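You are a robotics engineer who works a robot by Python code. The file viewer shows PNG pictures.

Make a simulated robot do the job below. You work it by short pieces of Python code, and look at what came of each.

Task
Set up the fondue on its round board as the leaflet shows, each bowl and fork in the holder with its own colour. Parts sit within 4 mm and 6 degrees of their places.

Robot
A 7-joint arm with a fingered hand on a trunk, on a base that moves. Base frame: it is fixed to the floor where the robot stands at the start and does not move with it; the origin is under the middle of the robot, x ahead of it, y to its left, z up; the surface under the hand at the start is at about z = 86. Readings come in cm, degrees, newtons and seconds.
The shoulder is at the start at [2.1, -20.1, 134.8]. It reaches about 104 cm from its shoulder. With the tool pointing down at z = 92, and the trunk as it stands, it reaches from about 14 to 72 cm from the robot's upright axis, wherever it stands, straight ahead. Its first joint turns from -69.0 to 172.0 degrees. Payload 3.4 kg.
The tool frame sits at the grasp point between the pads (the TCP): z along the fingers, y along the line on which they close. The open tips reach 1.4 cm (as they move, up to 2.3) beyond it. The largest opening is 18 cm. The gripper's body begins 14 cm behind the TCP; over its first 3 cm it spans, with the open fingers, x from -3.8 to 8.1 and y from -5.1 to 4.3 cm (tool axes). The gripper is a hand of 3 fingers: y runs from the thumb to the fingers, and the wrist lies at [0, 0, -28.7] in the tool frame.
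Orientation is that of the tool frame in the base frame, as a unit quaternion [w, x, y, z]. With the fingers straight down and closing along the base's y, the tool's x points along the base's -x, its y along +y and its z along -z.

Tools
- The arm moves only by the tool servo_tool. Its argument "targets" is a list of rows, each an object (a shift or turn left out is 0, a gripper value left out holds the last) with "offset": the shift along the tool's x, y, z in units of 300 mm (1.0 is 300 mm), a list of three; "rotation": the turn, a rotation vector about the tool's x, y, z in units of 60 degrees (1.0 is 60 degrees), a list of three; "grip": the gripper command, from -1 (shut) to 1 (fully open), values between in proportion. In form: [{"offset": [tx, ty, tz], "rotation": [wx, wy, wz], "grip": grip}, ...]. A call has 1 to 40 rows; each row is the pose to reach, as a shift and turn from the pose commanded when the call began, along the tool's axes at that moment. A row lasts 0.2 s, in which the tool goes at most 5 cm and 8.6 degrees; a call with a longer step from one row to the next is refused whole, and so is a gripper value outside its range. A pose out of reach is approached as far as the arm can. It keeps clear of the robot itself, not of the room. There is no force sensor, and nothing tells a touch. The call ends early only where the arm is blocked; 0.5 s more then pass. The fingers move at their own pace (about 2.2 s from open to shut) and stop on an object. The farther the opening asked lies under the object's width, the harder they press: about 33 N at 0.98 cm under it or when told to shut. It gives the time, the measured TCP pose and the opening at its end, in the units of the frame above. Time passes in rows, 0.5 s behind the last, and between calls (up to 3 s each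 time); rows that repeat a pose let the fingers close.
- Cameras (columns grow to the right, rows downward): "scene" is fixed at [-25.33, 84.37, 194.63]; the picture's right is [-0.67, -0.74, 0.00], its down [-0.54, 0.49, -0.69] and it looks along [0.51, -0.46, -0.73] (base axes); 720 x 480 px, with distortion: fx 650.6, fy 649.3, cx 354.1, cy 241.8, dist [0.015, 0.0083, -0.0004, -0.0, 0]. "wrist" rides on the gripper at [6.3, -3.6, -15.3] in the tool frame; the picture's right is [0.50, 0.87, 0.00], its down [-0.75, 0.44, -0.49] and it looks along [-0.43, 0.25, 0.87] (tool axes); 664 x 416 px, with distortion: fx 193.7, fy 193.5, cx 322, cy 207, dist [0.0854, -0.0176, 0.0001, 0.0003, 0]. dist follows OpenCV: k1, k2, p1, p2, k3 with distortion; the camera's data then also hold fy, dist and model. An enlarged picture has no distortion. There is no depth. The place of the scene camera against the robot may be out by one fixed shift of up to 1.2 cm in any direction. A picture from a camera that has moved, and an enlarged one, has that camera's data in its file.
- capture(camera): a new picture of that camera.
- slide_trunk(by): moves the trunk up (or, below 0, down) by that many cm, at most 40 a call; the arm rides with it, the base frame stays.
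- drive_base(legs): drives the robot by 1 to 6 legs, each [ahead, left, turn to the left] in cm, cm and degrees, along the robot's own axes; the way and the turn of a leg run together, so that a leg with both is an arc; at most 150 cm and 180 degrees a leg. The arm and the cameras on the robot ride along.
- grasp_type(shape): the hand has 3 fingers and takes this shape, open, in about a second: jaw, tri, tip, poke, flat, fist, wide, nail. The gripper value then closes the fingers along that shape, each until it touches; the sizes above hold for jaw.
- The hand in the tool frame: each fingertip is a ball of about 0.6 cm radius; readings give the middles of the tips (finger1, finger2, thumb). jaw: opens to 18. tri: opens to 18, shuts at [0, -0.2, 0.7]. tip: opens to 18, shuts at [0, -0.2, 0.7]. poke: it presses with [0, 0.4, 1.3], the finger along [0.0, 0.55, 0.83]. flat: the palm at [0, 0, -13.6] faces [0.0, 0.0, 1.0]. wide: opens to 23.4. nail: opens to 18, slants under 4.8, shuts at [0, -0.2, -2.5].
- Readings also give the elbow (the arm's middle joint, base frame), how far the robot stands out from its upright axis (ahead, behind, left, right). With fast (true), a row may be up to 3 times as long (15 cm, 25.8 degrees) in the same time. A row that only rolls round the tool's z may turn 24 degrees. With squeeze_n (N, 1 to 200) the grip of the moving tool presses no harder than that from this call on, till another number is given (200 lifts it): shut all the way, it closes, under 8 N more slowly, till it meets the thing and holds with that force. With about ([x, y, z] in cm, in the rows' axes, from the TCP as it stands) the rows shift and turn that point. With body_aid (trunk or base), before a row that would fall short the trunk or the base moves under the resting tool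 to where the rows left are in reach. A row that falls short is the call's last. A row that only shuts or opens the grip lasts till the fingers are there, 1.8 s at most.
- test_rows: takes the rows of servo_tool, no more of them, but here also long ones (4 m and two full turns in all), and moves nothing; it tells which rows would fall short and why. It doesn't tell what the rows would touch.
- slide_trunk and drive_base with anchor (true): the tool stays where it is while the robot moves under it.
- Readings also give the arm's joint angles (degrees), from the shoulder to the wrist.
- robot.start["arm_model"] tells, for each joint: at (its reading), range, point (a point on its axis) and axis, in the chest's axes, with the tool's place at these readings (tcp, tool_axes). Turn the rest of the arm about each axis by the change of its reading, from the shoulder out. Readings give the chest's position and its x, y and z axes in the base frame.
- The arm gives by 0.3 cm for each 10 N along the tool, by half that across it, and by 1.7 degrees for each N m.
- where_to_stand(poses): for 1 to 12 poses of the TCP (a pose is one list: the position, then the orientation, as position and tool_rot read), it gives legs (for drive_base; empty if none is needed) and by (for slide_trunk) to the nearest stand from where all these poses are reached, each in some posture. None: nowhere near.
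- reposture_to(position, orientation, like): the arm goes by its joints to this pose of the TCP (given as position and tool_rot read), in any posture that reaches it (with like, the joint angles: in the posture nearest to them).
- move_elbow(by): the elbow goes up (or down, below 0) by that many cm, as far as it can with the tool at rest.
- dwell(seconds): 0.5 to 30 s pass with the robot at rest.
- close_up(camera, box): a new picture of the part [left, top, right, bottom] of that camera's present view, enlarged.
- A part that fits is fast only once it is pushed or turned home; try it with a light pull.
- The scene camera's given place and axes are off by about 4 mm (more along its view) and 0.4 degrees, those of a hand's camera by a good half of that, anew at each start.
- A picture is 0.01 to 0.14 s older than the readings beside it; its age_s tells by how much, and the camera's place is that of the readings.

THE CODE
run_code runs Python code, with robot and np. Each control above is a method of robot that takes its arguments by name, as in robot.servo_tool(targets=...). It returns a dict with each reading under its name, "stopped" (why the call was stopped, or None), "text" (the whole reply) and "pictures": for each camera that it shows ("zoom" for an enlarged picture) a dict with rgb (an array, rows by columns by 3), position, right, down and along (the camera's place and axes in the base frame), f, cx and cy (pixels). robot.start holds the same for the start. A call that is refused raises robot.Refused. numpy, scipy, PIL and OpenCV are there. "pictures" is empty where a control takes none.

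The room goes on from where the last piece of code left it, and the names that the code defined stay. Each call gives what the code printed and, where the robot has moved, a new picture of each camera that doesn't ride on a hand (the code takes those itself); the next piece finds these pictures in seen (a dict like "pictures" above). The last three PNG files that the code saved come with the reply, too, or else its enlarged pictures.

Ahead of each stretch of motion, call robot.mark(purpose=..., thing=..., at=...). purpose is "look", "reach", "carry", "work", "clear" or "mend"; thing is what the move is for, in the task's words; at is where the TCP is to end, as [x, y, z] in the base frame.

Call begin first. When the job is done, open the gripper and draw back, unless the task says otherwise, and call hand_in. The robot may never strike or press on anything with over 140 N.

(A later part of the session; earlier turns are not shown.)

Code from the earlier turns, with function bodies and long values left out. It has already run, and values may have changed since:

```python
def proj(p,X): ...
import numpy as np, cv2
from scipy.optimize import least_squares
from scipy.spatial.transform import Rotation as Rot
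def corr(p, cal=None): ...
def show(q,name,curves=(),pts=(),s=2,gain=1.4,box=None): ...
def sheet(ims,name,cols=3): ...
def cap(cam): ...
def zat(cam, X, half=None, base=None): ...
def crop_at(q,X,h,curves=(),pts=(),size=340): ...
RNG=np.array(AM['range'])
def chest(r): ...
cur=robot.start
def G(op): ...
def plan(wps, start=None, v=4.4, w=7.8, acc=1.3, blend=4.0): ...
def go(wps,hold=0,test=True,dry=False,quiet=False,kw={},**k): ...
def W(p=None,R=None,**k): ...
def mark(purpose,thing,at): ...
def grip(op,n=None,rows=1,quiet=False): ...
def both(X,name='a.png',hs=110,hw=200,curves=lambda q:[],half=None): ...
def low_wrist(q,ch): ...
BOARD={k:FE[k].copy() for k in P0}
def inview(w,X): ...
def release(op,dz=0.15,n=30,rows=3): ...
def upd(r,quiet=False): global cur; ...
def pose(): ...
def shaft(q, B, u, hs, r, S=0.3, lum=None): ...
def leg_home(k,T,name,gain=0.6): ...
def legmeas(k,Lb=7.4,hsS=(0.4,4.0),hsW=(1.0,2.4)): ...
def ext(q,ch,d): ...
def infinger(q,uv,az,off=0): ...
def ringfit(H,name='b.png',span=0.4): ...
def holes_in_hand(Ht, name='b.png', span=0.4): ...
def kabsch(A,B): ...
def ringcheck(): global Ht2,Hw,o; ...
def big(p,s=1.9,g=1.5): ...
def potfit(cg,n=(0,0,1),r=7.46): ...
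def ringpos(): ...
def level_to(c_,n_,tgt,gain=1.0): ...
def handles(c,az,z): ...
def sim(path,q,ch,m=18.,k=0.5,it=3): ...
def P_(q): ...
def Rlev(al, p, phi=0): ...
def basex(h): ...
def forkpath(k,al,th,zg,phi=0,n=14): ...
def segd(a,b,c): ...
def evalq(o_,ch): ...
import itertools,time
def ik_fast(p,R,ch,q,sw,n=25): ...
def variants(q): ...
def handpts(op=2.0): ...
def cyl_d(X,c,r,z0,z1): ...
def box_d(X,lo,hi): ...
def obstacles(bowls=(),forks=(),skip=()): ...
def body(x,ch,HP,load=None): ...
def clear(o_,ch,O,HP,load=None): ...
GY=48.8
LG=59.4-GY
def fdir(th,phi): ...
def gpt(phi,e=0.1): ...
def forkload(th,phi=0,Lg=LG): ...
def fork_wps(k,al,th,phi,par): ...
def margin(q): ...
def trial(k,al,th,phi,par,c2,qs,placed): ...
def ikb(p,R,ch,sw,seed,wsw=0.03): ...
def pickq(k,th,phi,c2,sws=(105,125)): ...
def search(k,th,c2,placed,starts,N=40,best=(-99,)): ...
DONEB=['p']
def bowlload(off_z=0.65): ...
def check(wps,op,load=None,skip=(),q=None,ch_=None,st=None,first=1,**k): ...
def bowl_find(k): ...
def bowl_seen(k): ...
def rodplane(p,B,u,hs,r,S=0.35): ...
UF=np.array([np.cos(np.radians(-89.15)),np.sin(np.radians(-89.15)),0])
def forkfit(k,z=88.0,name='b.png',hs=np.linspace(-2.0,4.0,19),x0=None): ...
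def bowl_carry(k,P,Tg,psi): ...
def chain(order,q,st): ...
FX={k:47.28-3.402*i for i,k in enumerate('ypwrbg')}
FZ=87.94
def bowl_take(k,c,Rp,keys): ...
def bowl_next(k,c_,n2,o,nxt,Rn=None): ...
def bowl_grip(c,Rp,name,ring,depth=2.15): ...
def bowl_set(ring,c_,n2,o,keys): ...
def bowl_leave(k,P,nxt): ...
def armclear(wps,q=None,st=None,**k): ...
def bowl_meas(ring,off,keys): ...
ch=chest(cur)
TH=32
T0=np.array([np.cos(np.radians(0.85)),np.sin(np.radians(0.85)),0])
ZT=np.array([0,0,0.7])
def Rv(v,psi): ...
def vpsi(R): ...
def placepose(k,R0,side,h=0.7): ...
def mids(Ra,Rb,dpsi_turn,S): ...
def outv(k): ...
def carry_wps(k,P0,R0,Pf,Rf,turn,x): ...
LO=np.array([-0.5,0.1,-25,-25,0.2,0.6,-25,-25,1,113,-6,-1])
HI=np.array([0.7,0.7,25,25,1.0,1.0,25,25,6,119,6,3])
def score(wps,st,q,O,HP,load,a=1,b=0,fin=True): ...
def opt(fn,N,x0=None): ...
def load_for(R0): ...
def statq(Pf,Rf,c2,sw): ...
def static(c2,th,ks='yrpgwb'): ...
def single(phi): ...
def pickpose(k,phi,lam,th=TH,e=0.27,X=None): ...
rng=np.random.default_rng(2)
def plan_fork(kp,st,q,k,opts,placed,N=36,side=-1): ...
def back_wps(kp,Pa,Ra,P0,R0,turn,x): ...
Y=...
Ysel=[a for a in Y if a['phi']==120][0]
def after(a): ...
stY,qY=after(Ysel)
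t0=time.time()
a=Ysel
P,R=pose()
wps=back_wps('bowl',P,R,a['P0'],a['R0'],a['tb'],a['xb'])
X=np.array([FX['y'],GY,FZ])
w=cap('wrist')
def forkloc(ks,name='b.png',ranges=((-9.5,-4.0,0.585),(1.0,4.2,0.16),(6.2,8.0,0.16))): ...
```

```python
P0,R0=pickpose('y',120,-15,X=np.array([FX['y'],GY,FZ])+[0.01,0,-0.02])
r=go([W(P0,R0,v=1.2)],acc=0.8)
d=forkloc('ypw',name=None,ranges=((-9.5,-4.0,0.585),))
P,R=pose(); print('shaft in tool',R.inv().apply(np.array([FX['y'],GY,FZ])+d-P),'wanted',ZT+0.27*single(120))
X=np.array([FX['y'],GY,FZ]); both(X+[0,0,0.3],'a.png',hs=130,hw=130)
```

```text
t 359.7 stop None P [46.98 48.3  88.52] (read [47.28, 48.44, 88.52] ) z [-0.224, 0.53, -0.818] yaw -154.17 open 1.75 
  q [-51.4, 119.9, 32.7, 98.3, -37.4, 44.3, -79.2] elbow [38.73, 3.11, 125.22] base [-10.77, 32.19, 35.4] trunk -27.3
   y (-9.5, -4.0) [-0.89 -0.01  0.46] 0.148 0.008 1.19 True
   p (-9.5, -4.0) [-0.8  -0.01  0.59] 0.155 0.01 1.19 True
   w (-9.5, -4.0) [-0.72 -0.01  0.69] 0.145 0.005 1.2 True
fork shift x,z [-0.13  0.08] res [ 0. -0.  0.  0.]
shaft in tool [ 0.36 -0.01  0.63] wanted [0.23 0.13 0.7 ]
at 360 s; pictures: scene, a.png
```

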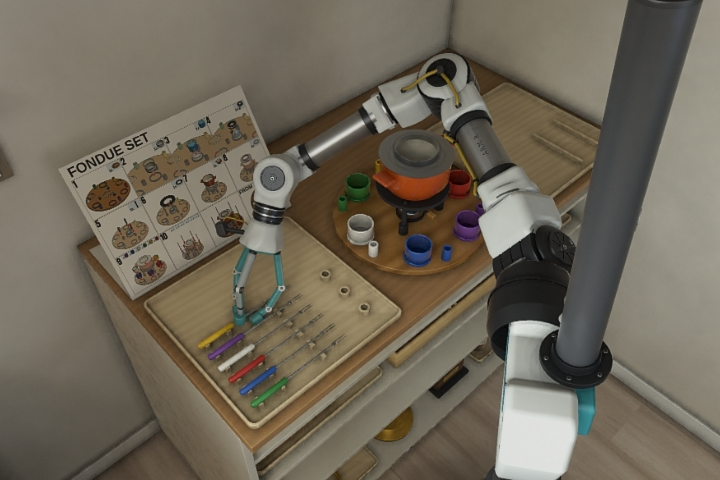

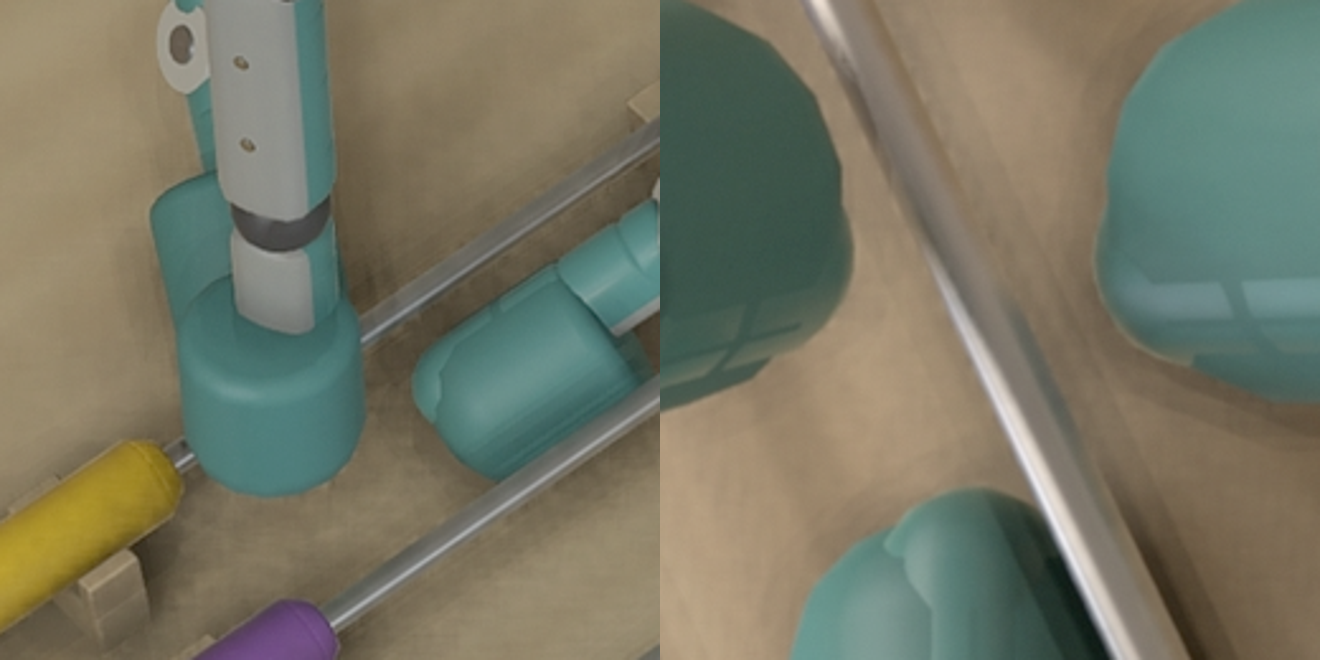

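```python
r=grip(0.0,12)
X=np.array([FX['y'],GY,FZ]); both(X+[0,0,0.3],'a.png',hs=330,hw=200,half=170)
d=forkloc('yp',name=None,ranges=((-9.5,-4.0,0.585),(6.2,8.0,0.16)))
```

```text
t 361.0 stop None P [46.98 48.31 88.51] (read [47.28, 48.44, 88.51] ) z [-0.224, 0.53, -0.818] yaw -154.17 open 0.08 
  q [-51.4, 119.9, 32.7, 98.3, -37.4, 44.3, -79.3] elbow [39.14, 3.07, 125.71] base [-10.77, 32.19, 35.4] trunk -27.3
  tips [[0.3, 0.13, 0.55], [-0.24, 0.34, 0.64], [0.03, -0.51, 0.64]]
   y (-9.5, -4.0) [-0.89 -0.01  0.46] 0.213 0.008 1.23 True
   y (6.2, 8.0) [-0.89 -0.01  0.46] 0.165 0.025 0.37 False
   p (-9.5, -4.0) [-0.8  -0.01  0.59] 0.14 0.005 1.19 True
   p (6.2, 8.0) [-0.8  -0.01  0.59] -0.257 0.118 0.31 False
fork shift x,z [-0.38 -0.28] res [-0.    0.   -0.01]
at 361 s; pictures: scene, a.png
```

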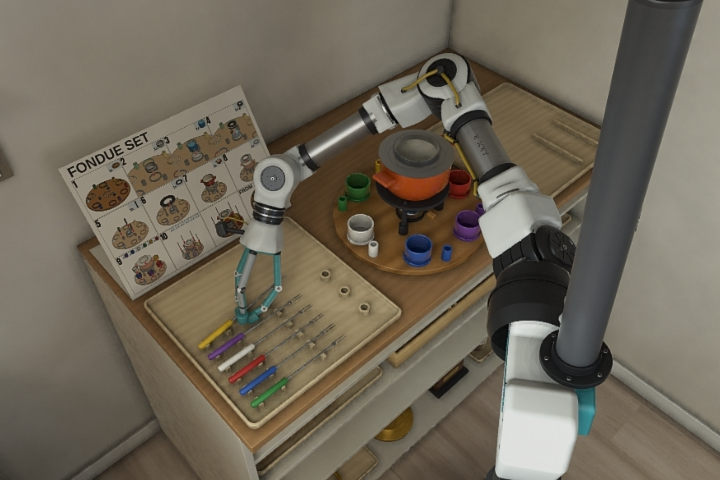

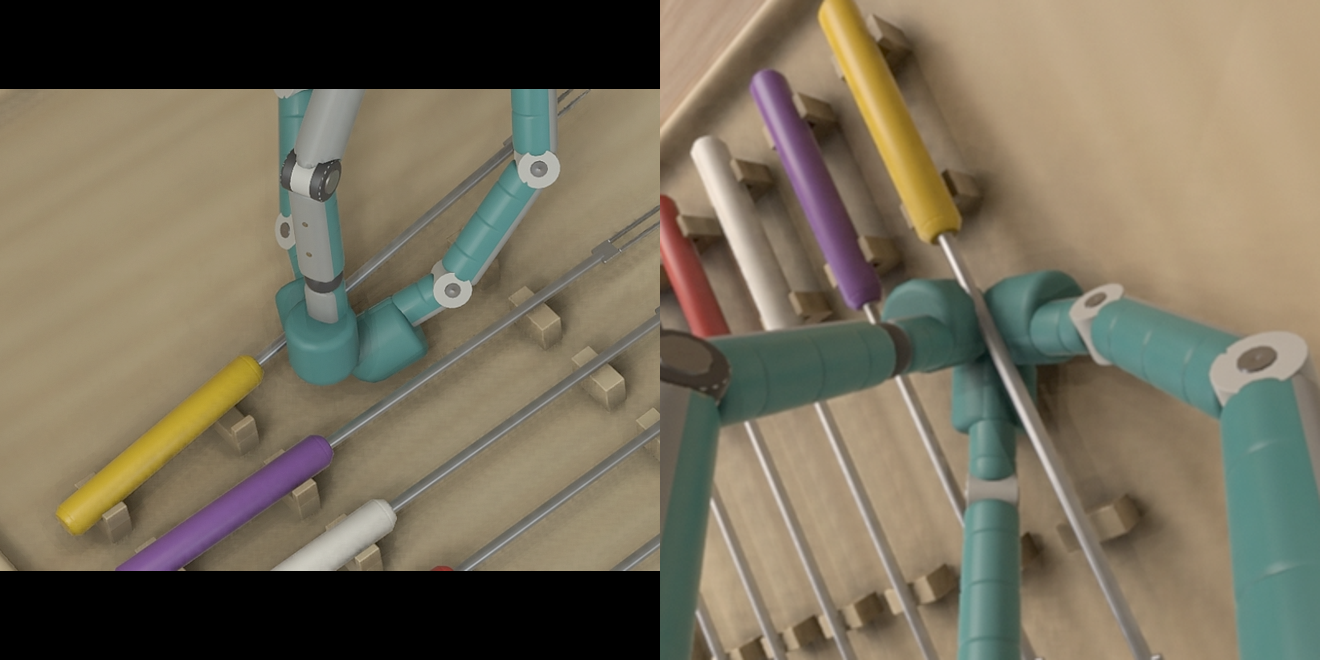

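```python
YE={k:59.2+0.015*(FX[k]-30.27) for k in FX}   # handle's end
def fpt(k,s): return np.array([FX[k],GY,FZ])+UF*(s-(YE[k]-GY))
def capsules(op):
    S=[]; rho=op/2+0.6
    for az in (30,150,270):
        u=np.array([np.cos(np.radians(az)),np.sin(np.radians(az)),0]); dip=2.25-op*0.115; pip=3.3-op*0.26
        K=[rho*u+[0,0,0.68],(rho+dip)*u+[0,0,-2.0],(rho+pip)*u+[0,0,-6.3]]
        for i,(n,r_) in enumerate(((12,0.6),(8,0.68))):
            for t in np.linspace(0,1,n,endpoint=False): S.append(np.r_[K[i]+(K[i+1]-K[i])*t,r_])
    return np.array(S)
def tray_clear(P,R,op,k,others,own=True):
    S=capsules(op); X=P+R.apply(S[:,:3]); out={'floor':(X[:,2]-86.6-S[:,3]).min()}
    for j in FX:
        L=np.c_[(X-fpt(j,0))@UF,(X-fpt(j,0))@T0,X[:,2]]
        d=min((box_d(L,[a,-0.95,86],[b,0.95,87.88])-S[:,3]).min() for a,b in ((1.05,1.8),(6.0,6.8),(15.75,16.55)))
        out['blocks']=min(out.get('blocks',9),d)
        if j in others or (own and j==k):
            rr=np.hypot(L[:,1],L[:,2]-FZ); d=np.where(L[:,0]<8.1,rr-0.59,rr-0.16)-S[:,3]; key='own' if j==k else 'other'; out[key]=min(out.get(key,9),d.min())
    return {a:round(float(b),2) for a,b in out.items()}
def pickpose(k,phi,lam,th=None,e=0.35,d=0,s=None):
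    th=TH if th is None else th; R0=Rot.from_rotvec(np.radians(lam)*UF)*Rlev(-89.15,90+th,phi); return fpt(k,LG if s is None else s)+d-R0.apply(ZT+e*single(phi)),R0
for th in (22,27,32):
  for lam in (0,-8,-15):
    for s in (3.6,4.0):
        P0,R0=pickpose('r',120,lam,th,0.4,s=s); print(th,lam,s,'open',tray_clear(P0,R0,2.7,'r','wb'),'shut',tray_clear(P0,R0,1.3,'r','wb',False))
```

```text
22 0 3.6 open {'floor': 0.13, 'blocks': 0.09, 'other': 0.28, 'own': 0.32} shut {'floor': 0.35, 'blocks': 0.11, 'other': 0.67}
22 0 4.0 open {'floor': 0.13, 'blocks': -0.05, 'other': 0.28, 'own': 0.32} shut {'floor': 0.35, 'blocks': -0.12, 'other': 0.67}
22 -8 3.6 open {'floor': 0.32, 'blocks': 0.11, 'other': -0.03, 'own': 0.32} shut {'floor': 0.5, 'blocks': 0.18, 'other': 0.44}
22 -8 4.0 open {'floor': 0.32, 'blocks': -0.0, 'other': -0.03, 'own': 0.32} shut {'floor': 0.5, 'blocks': -0.06, 'other': 0.44}
22 -15 3.6 open {'floor': 0.36, 'blocks': 0.15, 'other': -0.35, 'own': 0.32} shut {'floor': 0.54, 'blocks': 0.26, 'other': 0.12}
22 -15 4.0 open {'floor': 0.36, 'blocks': 0.01, 'other': -0.35, 'own': 0.32} shut {'floor': 0.54, 'blocks': 0.02, 'other': 0.12}
27 0 3.6 open {'floor': -0.01, 'blocks': -0.03, 'other': 0.1, 'own': 0.36} shut {'floor': 0.27, 'blocks': 0.02, 'other': 0.45}
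27 0 4.0 open {'floor': -0.01, 'blocks': -0.03, 'other': 0.17, 'own': 0.36} shut {'floor': 0.27, 'blocks': -0.15, 'other': 0.45}
27 -8 3.6 open {'floor': 0.19, 'blocks': 0.12, 'other': -0.07, 'own': 0.36} shut {'floor': 0.41, 'blocks': 0.09, 'other': 0.4}
27 -8 4.0 open {'floor': 0.19, 'blocks': 0.03, 'other': -0.07, 'own': 0.36} shut {'floor': 0.41, 'blocks': -0.11, 'other': 0.4}
27 -15 3.6 open {'floor': 0.36, 'blocks': 0.15, 'other': -0.39, 'own': 0.36} shut {'floor': 0.54, 'blocks': 0.16, 'other': 0.08}
27 -15 4.0 open {'floor': 0.36, 'blocks': 0.06, 'other': -0.39, 'own': 0.36} shut {'floor': 0.54, 'blocks': -0.05, 'other': 0.08}
32 0 3.6 open {'floor': -0.14, 'blocks': -0.14, 'other': -0.1, 'own': 0.36} shut {'floor': 0.18, 'blocks': -0.03, 'other': 0.25}
32 0 4.0 open {'floor': -0.14, 'blocks': -0.01, 'other': 0.01, 'own': 0.36} shut {'floor': 0.18, 'blocks': -0.17, 'other': 0.25}
32 -8 3.6 open {'floor': 0.06, 'blocks': -0.02, 'other': -0.1, 'own': 0.36} shut {'floor': 0.33, 'blocks': 0.01, 'other': 0.35}
32 -8 4.0 open {'floor': 0.06, 'blocks': 0.0, 'other': -0.1, 'own': 0.36} shut {'floor': 0.33, 'blocks': -0.14, 'other': 0.35}
32 -15 3.6 open {'floor': 0.25, 'blocks': 0.09, 'other': -0.43, 'own': 0.36} shut {'floor': 0.47, 'blocks': 0.08, 'other': 0.01}
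32 -15 4.0 open {'floor': 0.25, 'blocks': 0.09, 'other': -0.43, 'own': 0.36} shut {'floor': 0.47, 'blocks': -0.09, 'other': 0.01}
at 361 s; pictures: none, as the robot has not moved
```

```python
import inspect
names=['pose','W','go','plan','grip','release','pickpose','placepose','fpt','load_for','tray_clear','plan_fork','carry_wps','back_wps','mids','check','local','forkloc','shaft','forkfit','linefit','rodplane','obstacles','sim','score','opt','after','zat','zfor','zoom','cap','both','sheet','show','proj','ray','single','T0','Rv','Rlev','handpts','clear','armclear','capsules']
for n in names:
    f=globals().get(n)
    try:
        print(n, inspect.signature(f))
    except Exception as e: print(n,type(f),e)
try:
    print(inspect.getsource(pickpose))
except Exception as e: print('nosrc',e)
print(pose())
print({k:cur[k] for k in cur if k not in ('pictures','text')})
```

```text
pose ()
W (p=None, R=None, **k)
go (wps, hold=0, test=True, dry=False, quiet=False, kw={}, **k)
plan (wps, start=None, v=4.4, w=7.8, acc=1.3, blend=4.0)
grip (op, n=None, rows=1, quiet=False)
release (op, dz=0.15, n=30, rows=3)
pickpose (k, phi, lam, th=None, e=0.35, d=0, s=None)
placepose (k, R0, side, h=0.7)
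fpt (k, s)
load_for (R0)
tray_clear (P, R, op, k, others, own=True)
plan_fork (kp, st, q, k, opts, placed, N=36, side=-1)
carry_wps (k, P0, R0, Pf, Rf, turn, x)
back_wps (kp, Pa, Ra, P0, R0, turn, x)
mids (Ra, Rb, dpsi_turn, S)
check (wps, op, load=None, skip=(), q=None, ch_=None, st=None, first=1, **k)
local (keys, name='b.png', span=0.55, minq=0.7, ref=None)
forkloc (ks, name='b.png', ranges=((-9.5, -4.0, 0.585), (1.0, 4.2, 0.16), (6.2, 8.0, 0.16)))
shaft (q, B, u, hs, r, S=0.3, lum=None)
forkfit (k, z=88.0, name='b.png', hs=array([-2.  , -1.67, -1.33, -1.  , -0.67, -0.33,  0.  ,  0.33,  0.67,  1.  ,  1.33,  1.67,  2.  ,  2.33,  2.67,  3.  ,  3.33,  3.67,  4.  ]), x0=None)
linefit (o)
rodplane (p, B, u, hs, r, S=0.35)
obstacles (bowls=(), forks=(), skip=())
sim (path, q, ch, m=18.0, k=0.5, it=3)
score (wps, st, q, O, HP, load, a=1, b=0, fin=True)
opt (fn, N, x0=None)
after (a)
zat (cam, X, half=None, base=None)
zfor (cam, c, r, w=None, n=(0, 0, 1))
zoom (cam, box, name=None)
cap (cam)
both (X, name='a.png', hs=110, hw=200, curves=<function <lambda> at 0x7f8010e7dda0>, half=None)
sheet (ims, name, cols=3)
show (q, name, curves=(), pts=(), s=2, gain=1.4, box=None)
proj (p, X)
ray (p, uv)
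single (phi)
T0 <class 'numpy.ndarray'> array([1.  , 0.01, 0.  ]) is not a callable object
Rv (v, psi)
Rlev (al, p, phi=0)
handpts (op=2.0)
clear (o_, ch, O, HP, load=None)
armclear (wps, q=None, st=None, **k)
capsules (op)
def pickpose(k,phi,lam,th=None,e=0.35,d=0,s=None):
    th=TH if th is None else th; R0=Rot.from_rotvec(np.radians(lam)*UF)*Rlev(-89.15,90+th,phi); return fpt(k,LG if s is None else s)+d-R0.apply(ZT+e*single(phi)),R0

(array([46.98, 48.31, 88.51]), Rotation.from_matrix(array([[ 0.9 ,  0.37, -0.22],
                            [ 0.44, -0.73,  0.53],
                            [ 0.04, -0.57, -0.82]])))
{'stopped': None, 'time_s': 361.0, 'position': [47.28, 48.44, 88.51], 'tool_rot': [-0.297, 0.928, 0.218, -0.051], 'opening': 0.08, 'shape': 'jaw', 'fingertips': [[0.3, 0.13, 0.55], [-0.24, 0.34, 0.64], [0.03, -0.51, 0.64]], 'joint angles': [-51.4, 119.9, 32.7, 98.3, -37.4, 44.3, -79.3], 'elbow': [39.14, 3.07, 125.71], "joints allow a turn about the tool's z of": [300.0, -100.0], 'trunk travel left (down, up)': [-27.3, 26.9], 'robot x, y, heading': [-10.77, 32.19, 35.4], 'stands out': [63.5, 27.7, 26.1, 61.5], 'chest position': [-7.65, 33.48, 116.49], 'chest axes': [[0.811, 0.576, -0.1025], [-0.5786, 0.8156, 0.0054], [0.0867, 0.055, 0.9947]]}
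at 361 s; pictures: none, as the robot has not moved
```

```python
both(np.array([47.28,51.5,88.3]),'a.png',hs=200,hw=330,half=200)
```

```text
at 361 s; pictures: a.png
```

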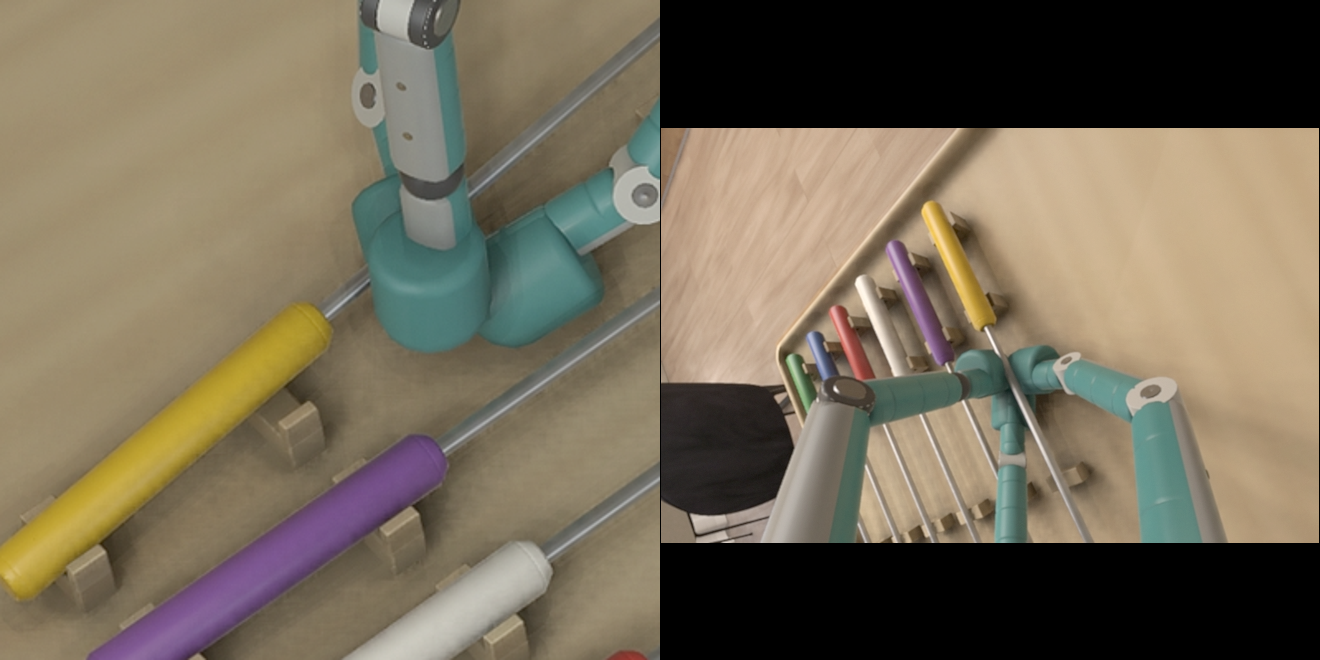

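```python
P,R=pose()
print(tray_clear(P,R,1.8,'y','pwrbg'))
mark('mend','yellow fork',P)
r=upd(robot.servo_tool(targets=[{'grip':G(o)} for o in (0.5,0.9,1.3,1.8)],squeeze_n=15))
print(r['fingertips'])
both(np.array([47.28,51.5,88.3]),'a.png',hs=330,hw=330,half=200)
```

```text
{'floor': 0.28, 'blocks': 0.87, 'own': 0.3, 'other': 0.92}
t 362.8 stop None P [46.99 48.3  88.52] (read [47.29, 48.44, 88.53] ) z [-0.224, 0.53, -0.818] yaw -154.18 open 1.77 
  q [-51.3, 119.9, 32.7, 98.3, -37.4, 44.3, -79.2] elbow [39.13, 2.94, 125.67] base [-10.77, 32.19, 35.4] trunk -27.3
[[1.31, 0.65, 0.74], [-1.31, 0.83, 0.63], [-0.05, -1.42, 0.72]]
at 363 s; pictures: scene, a.png
```

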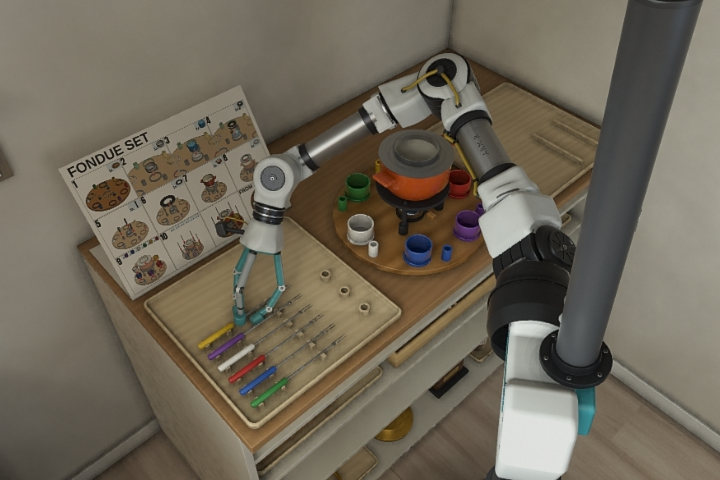

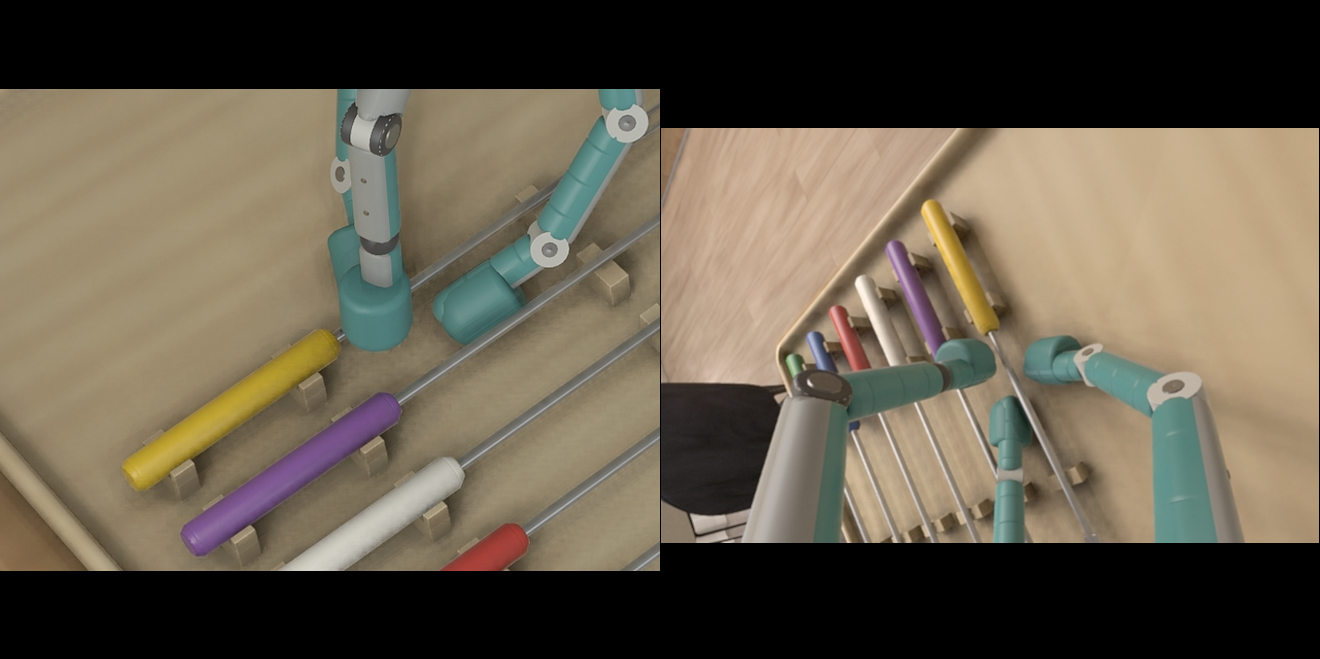

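```python
d=forkloc('yp','b.png'); d2=forkloc('y',None)
ims=[]
for cam in ('scene','wrist'):
    for s in (4,16,21):
        X=fpt('y',s); w=cap(cam)
        q=corr(zat(cam,X,base=w)); ims.append(crop_at(q,X,160 if cam=='scene' else 200,pts=[proj(q,[fpt('y',t) for t in np.arange(0,22.7,1)])],size=440))
sheet(ims,'a.png',3)
```

```text
y (-9.5, -4.0) [-0.89 -0.01  0.46] 0.16 0.01 1.19 True
   y (1.0, 4.2) [-0.89 -0.01  0.46] 0.053 0.01 0.39 False
   y (6.2, 8.0) [-0.89 -0.01  0.46] 0.013 0.003 0.39 False
   p (-9.5, -4.0) [-0.8  -0.01  0.59] 0.15 0.01 1.19 True
   p (1.0, 4.2) [-0.8  -0.01  0.59] 0.12 0.0 0.38 False
   p (6.2, 8.0) [-0.8  -0.01  0.59] -0.257 0.133 0.29 False
fork shift x,z [-0.17  0.03] res [ 0. -0.  0.]
   y (-9.5, -4.0) [-0.89 -0.01  0.46] 0.16 0.01 1.19 True
   y (1.0, 4.2) [-0.89 -0.01  0.46] 0.053 0.013 0.39 False
   y (6.2, 8.0) [-0.89 -0.01  0.46] 0.01 0.005 0.4 False
fork shift x,z [-0.18  0.  ] res [0. 0.]
at 363 s; pictures: b.png, a.png
```

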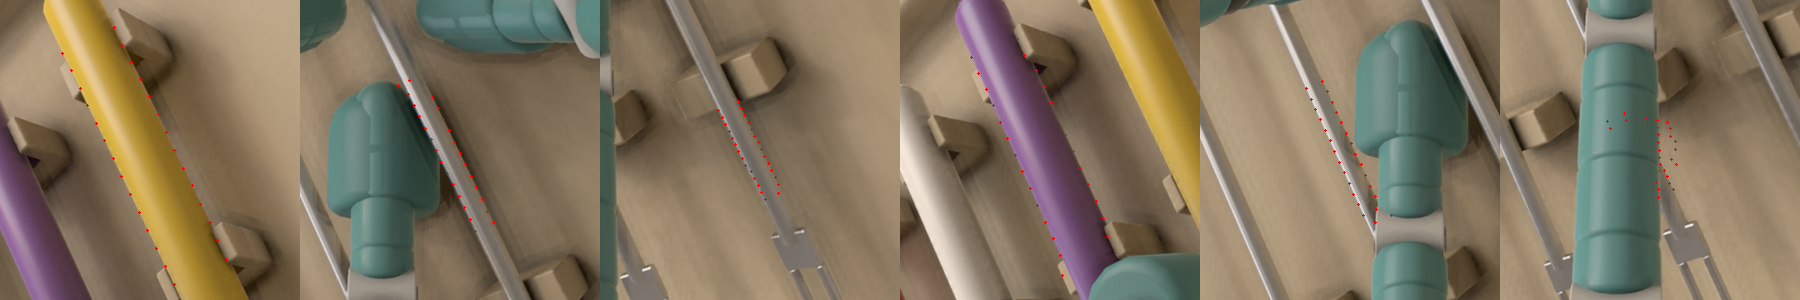

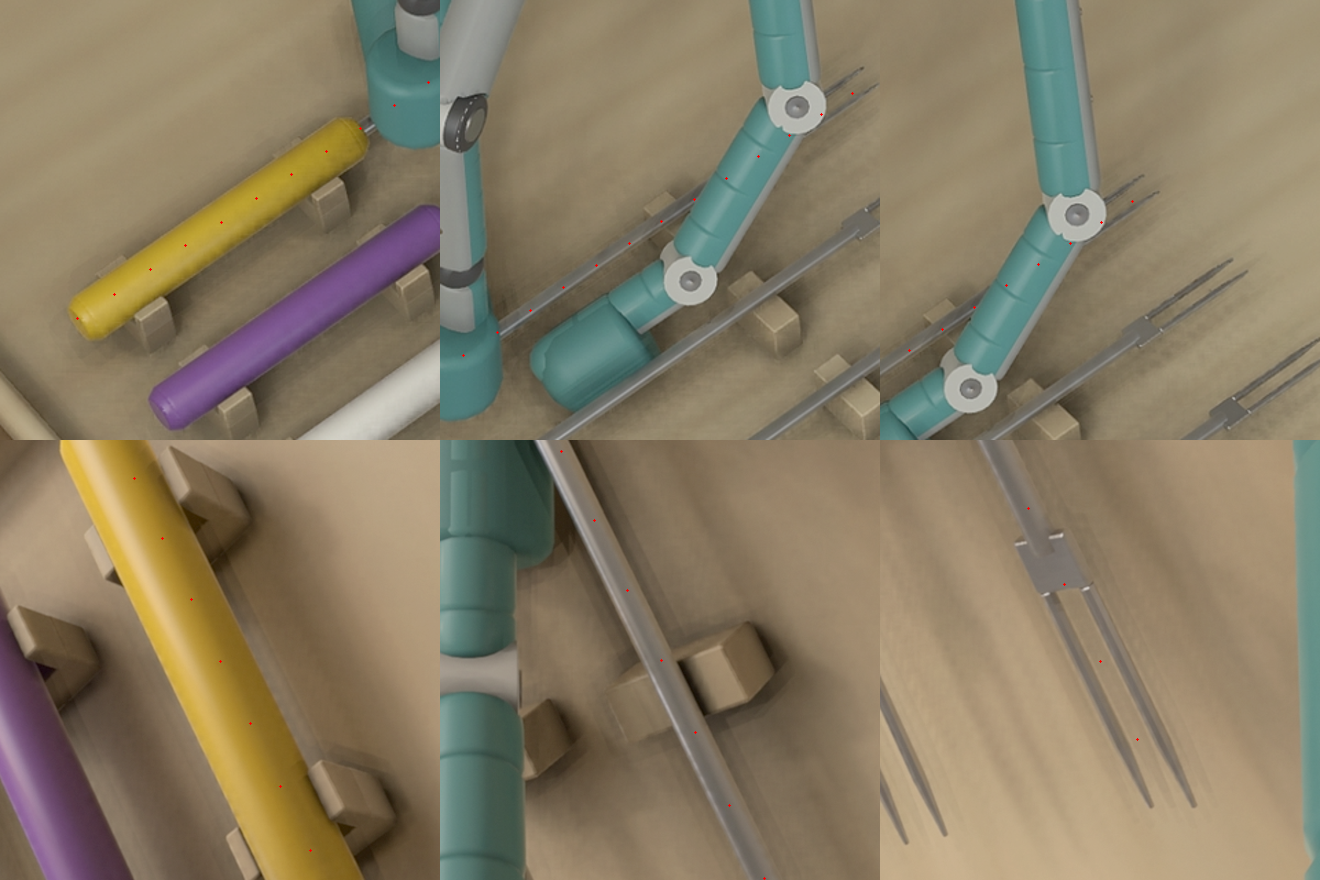

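```python
print(RNG.T)
LG=3.7
def hold_clear(k,R0,side,e,depth=2.0,op=2.6,placed=()):
    M=np.c_[UF,T0,np.cross(UF,T0)]; t=side*T0; N=np.c_[[0,0,1.],t,np.cross([0,0,1.],t)]; Rf=Rot.from_matrix(N@M.T)*R0
    Pf=np.r_[BOARD['h'+k][:2],90.71-depth+LG]-Rf.apply(ZT+e)
    S=np.vstack([capsules(op),handpts(op)[6:11],handpts(op)[17:22],handpts(op)[28:]]); X=Pf+Rf.apply(S[:,:3]); O=obstacles(DONEB,placed)
    d={a:(f(X)-S[:,3]).min() for a,f in O.items()}; own=d.pop('h'+k); j=min(d,key=d.get)
    return round(own,2),j,round(d[j],1),Pf,Rf
for th in (8,12,16,20,25):
    for lam in (-15,-8,0,8):
        P0,R0=pickpose('w',120,lam,th,e=0.38)
        s=f"th {th} lam {lam} {tray_clear(P0,R0,2.7,'w','yprbg')} "
        for k,side in zip('yrpgwb',(-1,-1,-1,1,1,1)):
            a=hold_clear(k,R0,side,0.38*single(120)); s+=f' {k}:{a[1]} {a[2]}'
        print(s,'own',a[0])
```

```text
[[ -66.  -23. -147.    2. -164. -115. -172.]
 [ 170.  147.  147.  144.  164.  115.  172.]]
th 8 lam -15 {'floor': 0.35, 'blocks': 0.16, 'other': -0.31, 'own': 0.18}  y:table -1.3 r:table -1.3 p:table -1.3 g:table -1.3 w:table -1.3 b:table -1.3 own -0.32
th 8 lam -8 {'floor': 0.54, 'blocks': 0.06, 'other': -0.0, 'own': 0.18}  y:table -1.3 r:table -1.3 p:table -1.3 g:table -1.3 w:table -1.3 b:table -1.3 own -0.32
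th 8 lam 0 {'floor': 0.52, 'blocks': -0.04, 'other': 0.3, 'own': 0.18}  y:table -1.3 r:table -1.3 p:table -1.3 g:table -1.3 w:table -1.3 b:table -1.3 own -0.32
th 8 lam 8 {'floor': 0.34, 'blocks': -0.1, 'other': 0.43, 'own': 0.18}  y:table -1.3 r:table -1.3 p:table -1.3 g:table -1.3 w:table -1.3 b:table -1.3 own -0.32
th 12 lam -15 {'floor': 0.35, 'blocks': 0.12, 'other': -0.32, 'own': 0.2}  y:table -0.0 r:table -0.0 p:table -0.0 g:table -0.0 w:table -0.0 b:table -0.0 own -0.3
th 12 lam -8 {'floor': 0.54, 'blocks': 0.08, 'other': -0.01, 'own': 0.2}  y:table -0.0 r:table -0.0 p:table -0.0 g:table -0.0 w:table -0.0 b:table -0.0 own -0.3
th 12 lam 0 {'floor': 0.41, 'blocks': 0.04, 'other': 0.29, 'own': 0.2}  y:table -0.0 r:table -0.0 p:table -0.0 g:table -0.0 w:table -0.0 b:table -0.0 own -0.3
th 12 lam 8 {'floor': 0.22, 'blocks': -0.04, 'other': 0.35, 'own': 0.2}  y:table -0.0 r:table -0.0 p:table -0.0 g:table -0.0 w:table -0.0 b:table -0.0 own -0.3
th 16 lam -15 {'floor': 0.35, 'blocks': 0.11, 'other': -0.33, 'own': 0.24}  y:bowly 0.9 r:bowlr 1.0 p:table 1.2 g:table 1.2 w:bowlw 1.0 b:bowlb 0.9 own -0.26
th 16 lam -8 {'floor': 0.49, 'blocks': 0.05, 'other': -0.02, 'own': 0.24}  y:bowly 0.8 r:bowlr 1.2 p:table 1.2 g:table 1.2 w:bowlw 1.2 b:bowlb 0.8 own -0.26
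th 16 lam 0 {'floor': 0.29, 'blocks': 0.03, 'other': 0.28, 'own': 0.24}  y:bowly 0.8 r:table 1.2 p:table 1.2 g:table 1.2 w:table 1.2 b:bowlb 0.7 own -0.26
th 16 lam 8 {'floor': 0.11, 'blocks': 0.01, 'other': 0.26, 'own': 0.24}  y:bowly 0.7 r:table 1.2 p:table 1.2 g:table 1.2 w:table 1.2 b:bowlb 0.7 own -0.26
th 20 lam -15 {'floor': 0.35, 'blocks': 0.08, 'other': -0.35, 'own': 0.28}  y:bowly 1.0 r:bowlr 1.1 p:table 2.0 g:table 2.0 w:bowlw 1.1 b:bowlb 1.0 own -0.21
th 20 lam -8 {'floor': 0.38, 'blocks': 0.05, 'other': -0.03, 'own': 0.28}  y:bowly 0.9 r:bowlr 1.2 p:table 2.0 g:table 2.0 w:bowlw 1.2 b:bowlb 0.9 own -0.21
th 20 lam 0 {'floor': 0.18, 'blocks': 0.04, 'other': 0.27, 'own': 0.28}  y:bowly 0.9 r:bowlr 1.4 p:table 2.0 g:table 2.0 w:bowlw 1.4 b:bowlb 0.9 own -0.21
th 20 lam 8 {'floor': -0.0, 'blocks': -0.01, 'other': 0.12, 'own': 0.28}  y:bowly 0.8 r:bowlr 1.5 p:table 2.0 g:table 2.0 w:bowlw 1.5 b:bowlb 0.8 own -0.21
th 25 lam -15 {'floor': 0.35, 'blocks': 0.1, 'other': -0.38, 'own': 0.33}  y:bowly 1.2 r:bowlr 1.1 p:bowlp 2.3 g:bowlg 2.3 w:bowlw 1.2 b:bowlb 1.2 own -0.14
th 25 lam -8 {'floor': 0.24, 'blocks': 0.08, 'other': -0.07, 'own': 0.33}  y:bowly 1.1 r:bowlr 1.3 p:table 2.3 g:table 2.3 w:bowlw 1.3 b:bowlb 1.1 own -0.14
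th 25 lam 0 {'floor': 0.04, 'blocks': 0.05, 'other': 0.22, 'own': 0.33}  y:bowly 1.0 r:bowlr 1.4 p:table 2.3 g:table 2.3 w:bowlw 1.4 b:bowlb 1.0 own -0.14
th 25 lam 8 {'floor': -0.14, 'blocks': -0.09, 'other': -0.09, 'own': 0.33}  y:bowly 0.9 r:bowlr 1.5 p:table 2.3 g:table 2.3 w:bowlw 1.5 b:bowlb 0.9 own -0.14
at 363 s; pictures: none, as the robot has not moved
```

```python
print(LO,HI)
import time
t=time.time(); P,R=pose(); o_=sim([(P,R,None)]*30,cur['joint angles'],chest(cur),14,0.7); print(time.time()-t)
import os; print(os.cpu_count())
```

```text
[ -0.5   0.1 -25.  -25.    0.2   0.6 -25.  -25.    1.  113.   -6.   -1. ] [  0.7   0.7  25.   25.    1.    1.   25.   25.    6.  119.    6.    3. ]
0.22227096557617188
2
at 363 s; pictures: none, as the robot has not moved
```

```python
TH=18; LG=3.7; EE=0.36
def pickpose(k,phi,lam,th=None,e=None,d=0,s=None):
    th=TH if th is None else th; e=EE if e is None else e
    R0=Rot.from_rotvec(np.radians(lam)*UF)*Rlev(-89.15,90+th,phi); return fpt(k,LG if s is None else s)+d-R0.apply(ZT+e*single(phi)),R0
def placepose(k,R0,side,phi,h=0.7):
    M=np.c_[UF,T0,np.cross(UF,T0)]; t=side*T0; N=np.c_[[0,0,1.],t,np.cross([0,0,1.],t)]; Rf=Rot.from_matrix(N@M.T)*R0
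    return np.r_[BOARD['h'+k][:2],90.71+h+LG]-Rf.apply(ZT+EE*single(phi)),Rf
def load_for(R0,phi):
    f=R0.inv().apply(UF); return np.array([np.r_[ZT+EE*single(phi)+f*t,0.6 if t<8-LG else 0.4] for t in np.linspace(-LG+0.6,22.6-LG,14)])
LO2=np.array([-0.4,0.05,-30,-30, 0.2,0.5,-30,-30, -14,-8,97, -9,-9,3.]); HI2=np.array([0.8,0.7,30,30, 1.1,1.0,30,30, 16,8,119, 9,12,22.])
def carry2(P0,R0,Pf,Rf,turn,x):
    R1,R2=mids(R0,Rf,turn,[(x[0],x[1],x[2:4]),(x[4],x[5],x[6:8])]); m=0.55*P0+0.45*Pf
    return [W(P0+[0,-0.5,5],R0,v=2.5,b=3),W([m[0]+x[8],m[1]+x[9],x[10]],R1,b=10),W(Pf+x[11:14],R2,b=7),W(Pf+[0,0,2.5],Rf,b=1.5),W(Pf,v=1.5)]
def back2(Pa,Ra,P0,R0,turn,x):
    hb=-Ra.apply([0,0,1]); R1,R2=mids(R0,Ra,-turn,[(x[0],x[1],x[2:4]),(x[4],x[5],x[6:8])]); m=0.55*P0+0.45*Pa; hh=hb*[1,1,0]
    return [W(Pa+3.5*hh+[0,0,2.2],v=2,b=2),W(Pa+4*hh+x[11:14],R2,b=6),W([m[0]+x[8],m[1]+x[9],x[10]],R1,b=10),W(P0-6*R0.apply([0,0,1])+[0,0,1],R0,b=2),W(P0-2.6*R0.apply([0,0,1]),v=2)]
def opt2(fn,N,x0=None,s0=0.15):
    best=(-99,None,None,None)
    for n in range(N):
        if n==0 and x0 is not None: x=x0
        elif x0 is None and n<N*0.3: x=LO2+(HI2-LO2)*rng.random(14)
        else: x=np.clip(best[3]+(HI2-LO2)*s0*rng.choice([0.4,1])*rng.normal(size=14)*(rng.random(14)<0.5),LO2,HI2)
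        s,info,qf=fn(x)
        if s>best[0]: best=(s,info,qf,x)
    return best
def score2(wps,st,q,O,HP,load,a=1,b=2,c2=None):
    c2=c2 or ch; pth=plan(wps,st,v=6.6,w=11.7,acc=3); o_=sim(pth,q,c2,14,1.0,it=3); err=max(x[3] for x in o_)
    if err>0.5: return -8-min(err,30)*0.3,None,None
    jump=max(np.abs(o_[i+1][0]-o_[i][0]).max() for i in range(len(o_)-1)); lim=margin(o_[-1][0]); lm=min(margin(x[0]) for x in o_)
    cl=clear(o_[a:len(o_)-b],c2,O,HP,load); tv=sum(np.abs(o_[i+1][0]-o_[i][0]).sum() for i in range(len(o_)-1))
    L=sum(np.linalg.norm(pth[i+1][0]-pth[i][0]) for i in range(len(pth)-1))
    return min(cl[0],2.5)*(1 if cl[0]>1.5 else 2)-(0 if cl[0]>1.5 else 1.5)+min(lim,13)*0.15+min(lm,6)*0.1-max(0,jump-22)*0.06-len(pth)*0.04-tv*0.001-L*0.008,(cl,round(lim),round(lm),round(jump),len(pth),round(tv),round(L)),o_[-1][0]
ch=chest(cur); t=time.time(); RES={}
for lam in (-8,):
  for tc in (-1,0):
    P0,R0=pickpose('y',120,lam); Pf,Rf=placepose('y',R0,-1,120)
    qs=sim([(P0,R0,None)],cur['joint angles'],ch,14,0.5,it=8)[0][0]
    O2=obstacles(DONEB,[],['hy'])
    c=opt2(lambda x:score2(carry2(P0,R0,Pf,Rf,tc,x),(P0,R0),qs,O2,handpts(1.7),load_for(R0,120),a=3),90)
    RES[(lam,tc)]=c; print(lam,tc,qs.round(0),c[0],c[1],None if c[2] is None else c[2].round(0),c[3],time.time()-t)
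```

```text
-8 -1 [-51. 141.  32.  91. -40.  47. -67.] 3.015906175203978 ((4.0, 'bowly', (17, 39)), 14, 7, 13, 23, 528, 73) [ 31.  92. -82.  38.  22. 101.  23.] [ -0.33   0.35   9.82   3.07   0.5    0.72  -0.27   1.38   2.42   1.99 100.54   0.88   6.71  15.26] 9.315881729125977
-8 0 [-51. 141.  32.  91. -40.  47. -67.] -8.173210825768281 None None [  0.71   0.44  28.07  30.     1.02   0.69   7.84 -28.42   0.42   0.36  98.4    5.77  11.04  13.81] 17.107033014297485
at 363 s; pictures: none, as the robot has not moved
```

```python
def bestq(P,R,c2,sws=(110,130,150,170,190),seeds=([-50,130,30,95,-40,45,-70],[31,92,-82,38,22,101,23],[-20,120,0,100,-100,90,60])):
    out=[]
    for sw in sws:
        best=None
        for seed in seeds:
            q,e=ik_fast(P,R,c2,seed,sw,n=40)
            if e<0.05:
                mm=np.minimum(q-RNG[:,0],RNG[:,1]-q)[:6]
                if best is None or mm.min()>best[0]: best=(round(mm.min()),int(np.argmin(mm))+1,int(np.sign(q[5])))
        out.append(best)
    return out
SIDE=dict(zip('yrpgwb',(-1,-1,-1,1,1,1)))
for k in 'yprwbg':
    for lam in (-14,-4,6):
        P0,R0=pickpose(k,120,lam); Pf,Rf=placepose(k,R0,SIDE[k],120,h=-1.6)
        print(k,lam,'pick',bestq(P0,R0,ch),'place',bestq(Pf,Rf,ch))
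```

```text
y -14 pick [(21, 3, 1), (3, 2, 1), (-9, 2, 1), (-23, 2, 1), (-153, 2, 1)] place [(3, 3, 1), (24, 6, 1), (21, 6, 1), (16, 6, 1), (9, 6, 1)]
y -4 pick [(4, 1, -1), (5, 2, -1), (-8, 2, -1), (-23, 2, -1), (-151, 2, 1)] place [(1, 6, 1), (-38, 1, 1), (-29, 1, 1), (-25, 1, 1), (-24, 1, 1)]
y 6 pick [(6, 1, -1), (5, 2, -1), (-9, 2, -1), (-26, 2, 1), (-149, 2, 1)] place [None, None, None, None, None]
p -14 pick [(20, 3, 1), (4, 2, 1), (-9, 2, 1), (-24, 2, 1), (-152, 2, 1)] place [(10, 2, 1), (15, 2, 1), (18, 3, 1), (18, 6, 1), (10, 6, 1)]
p -4 pick [(5, 1, -1), (5, 2, -1), (-9, 2, -1), (-24, 2, -1), (-149, 2, 1)] place [(14, 6, 1), (16, 6, 1), (15, 6, 1), (11, 6, 1), (5, 6, 1)]
p 6 pick [(7, 1, -1), (5, 2, -1), (-10, 2, -1), (-27, 2, 1), (-147, 2, 1)] place [(5, 6, 1), (8, 6, 1), (8, 6, 1), (5, 6, 1), (0, 6, 1)]
r -14 pick [(20, 3, 1), (4, 2, 1), (-11, 2, 1), (-26, 2, 1), (-148, 2, 1)] place [(5, 3, 1), (6, 3, 1), (9, 6, 1), (5, 6, 1), (-1, 6, 1)]
r -4 pick [(7, 1, -1), (4, 2, -1), (-10, 2, -1), (-28, 2, 1), (-146, 2, 1)] place [(-15, 6, 1), (-14, 6, 1), None, None, (-71, 1, 1)]
r 6 pick [(7, 1, -1), (3, 2, -1), (-12, 2, -1), None, (-144, 2, 1)] place [None, None, None, None, None]
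w -14 pick [(20, 3, 1), (4, 2, 1), (-10, 2, 1), (-25, 2, 1), (-150, 2, 1)] place [(-22, 6, 1), (-6, 6, 1), (-8, 2, 1), (-23, 2, 1), (-15, 3, 1)]
w -4 pick [(6, 1, -1), (5, 2, -1), (-9, 2, -1), (-25, 2, -1), (-148, 2, 1)] place [(-22, 6, 1), (-5, 6, 1), (-10, 2, 1), (-25, 2, 1), (-149, 2, 1)]
w 6 pick [(7, 1, -1), (4, 2, -1), (-11, 2, -1), (-28, 2, 1), (-146, 2, 1)] place [(-21, 6, 1), (-4, 6, 1), (-12, 2, 1), (-28, 2, 1), (-146, 2, 1)]
b -14 pick [(21, 3, 1), (3, 2, 1), (-11, 2, 1), (-27, 2, 1), (-147, 2, 1)] place [(-16, 6, 1), (2, 6, 1), (0, 2, 1), (-17, 2, 1), (-155, 2, 1)]
b -4 pick [(7, 1, -1), (3, 2, -1), (-11, 2, -1), (-29, 2, 1), (-145, 2, 1)] place [(-17, 6, 1), (2, 6, 1), (-3, 2, 1), (-21, 2, 1), (-151, 2, 1)]
b 6 pick [(6, 1, 1), (1, 2, -1), (-14, 2, -1), None, (-143, 2, -1)] place [(-18, 6, 1), (2, 6, 1), (-6, 2, 1), (-24, 2, 1), (-147, 2, 1)]
g -14 pick [(22, 3, 1), (2, 2, 1), (-12, 2, 1), (-28, 2, 1), (-145, 2, 1)] place [(-22, 6, 1), (-10, 6, 1), (-3, 2, 1), (-14, 2, 1), (-25, 2, 1)]
g -4 pick [(6, 1, 1), (2, 2, -1), (-13, 2, -1), (-30, 2, 1), (-143, 2, 1)] place [(-20, 6, 1), (-6, 6, 1), (-3, 2, 1), (-16, 2, 1), (-28, 2, 1)]
g 6 pick [(5, 1, 1), (-1, 2, -1), (-16, 2, -1), None, (-141, 2, -1)] place [(-18, 6, 1), (-4, 6, 1), (-3, 2, 1), (-17, 2, 1), (-31, 2, 1)]
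at 363 s; pictures: none, as the robot has not moved
```

```python
LAM=-13
sh=np.array([-0.17,0,0.0])
P0,R0=pickpose('y',120,LAM,d=sh); P,R=pose()
z0=R0.apply([0,0,1]); zc=R.apply([0,0,1])
wps=[W(P-2.6*zc,v=1.5,b=1.5),W(P0-3.2*z0+[0,-1.5,0.3],R0,g=2.7,v=2.5,b=1.2),W(P0-2.3*z0,v=1.2)]
for p_,R_,g_ in plan(wps): print(p_,g_,tray_clear(p_-sh,R_,g_ or 1.8,'y','pwrbg'))
for t in (2.3,1.5,1,0.5,0): print(t,tray_clear(P0-sh-t*z0,R0,2.7,'y','pwrbg'))
print(tray_clear(P0-sh,R0,1.9,'y','pwrbg'))
check(wps,2.7,skip=['table'])
```

```text
[47.18 47.85 89.23] None {'floor': 1.0, 'blocks': 1.36, 'own': 0.27, 'other': 1.56}
[47.5  47.48 90.48] 2.7 {'floor': 2.11, 'blocks': 1.98, 'own': 0.91, 'other': 2.05}
[47.55 48.58 90.99] 2.7 {'floor': 2.68, 'blocks': 3.09, 'own': 1.36, 'other': 2.44}
[47.54 50.43 91.38] 2.7 {'floor': 3.12, 'blocks': 2.76, 'own': 1.78, 'other': 2.77}
[47.52 52.14 91.73] 2.7 {'floor': 3.46, 'blocks': 2.47, 'own': 2.17, 'other': 3.1}
[47.47 53.22 91.68] 2.7 {'floor': 3.41, 'blocks': 2.4, 'own': 1.74, 'other': 2.66}
[47.37 54.26 91.16] 2.7 {'floor': 2.9, 'blocks': 1.77, 'own': 1.27, 'other': 2.24}
[47.31 54.83 90.8 ] 2.7 {'floor': 2.53, 'blocks': 1.4, 'own': 0.96, 'other': 1.96}
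2.3 {'floor': 2.53, 'blocks': 1.4, 'own': 0.96, 'other': 1.96}
1.5 {'floor': 1.79, 'blocks': 0.69, 'own': 0.43, 'other': 1.41}
1 {'floor': 1.33, 'blocks': 0.32, 'own': 0.22, 'other': 1.13}
0.5 {'floor': 0.86, 'blocks': 0.12, 'own': 0.15, 'other': 0.91}
0 {'floor': 0.4, 'blocks': 0.06, 'own': 0.24, 'other': 0.71}
{'floor': 0.49, 'blocks': 0.12, 'own': 0.0, 'other': 0.92}
8 rows err 0.0 margin 8 jump 6 clear (11.1, 'collar', (0, 48)) q [-52. 139.  35.  87. -36.  54. -70.] sw 123
at 363 s; pictures: none, as the robot has not moved
```

```python
LG=3.6
P0,R0=pickpose('y',120,LAM,d=sh)
wps=[W(P-2.6*zc,v=1.5,b=1.5),W(P0-3.2*z0+[0,-1.5,0.3],R0,g=2.7,v=2.5,b=1.2),W(P0-2.3*z0,v=1.2)]
mark('mend','yellow fork',P0)
r=go(wps); print(r['fingertips'])
d=forkloc('ypw','b.png',ranges=((-9.5,-4.0,0.585),(1.0,4.2,0.19)))
w=cap('wrist'); X=fpt('y',LG)
ims=[]
for cam,hf in (('scene',None),('wrist',130)):
    q=corr(zat(cam,X,half=hf)); ims.append(crop_at(q,X,220 if cam=='scene' else 330,pts=[proj(q,[fpt(k,t) for k in 'yp' for t in np.arange(0,22.7,1)])],size=660))
sheet(ims,'a.png',2)
```

```text
t 364.9 stop None P [47.63 55.04 90.73] (read [47.75, 55.19, 90.79] ) z [-0.219, 0.302, -0.928] yaw -150.75 open 2.72 
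  q [-51.0, 140.9, 33.2, 86.7, -34.3, 53.6, -70.4] elbow [40.53, 15.52, 130.84] base [-10.77, 32.19, 35.4] trunk -27.3
[[1.65, 1.06, 0.73], [-1.74, 0.92, 0.74], [0.01, -1.99, 0.72]]
   y (-9.5, -4.0) [-0.91 -0.01  0.42] -0.01 0.015 1.21 True
   y (1.0, 4.2) [-0.91 -0.01  0.42] -0.115 0.01 0.39 True
   p (-9.5, -4.0) [-0.84 -0.01  0.54] -0.022 0.008 1.19 True
   p (1.0, 4.2) [-0.84 -0.01  0.54] -0.052 0.003 0.39 True
   w (-9.5, -4.0) [-0.77 -0.01  0.64] -0.017 0.003 1.19 True
   w (1.0, 4.2) [-0.77 -0.01  0.64] 0.03 0.155 0.38 False
fork shift x,z [0.04 0.01] res [-0.02  0.08 -0.    0.03 -0.01  0.  ]
at 365 s; pictures: scene, b.png, a.png
```

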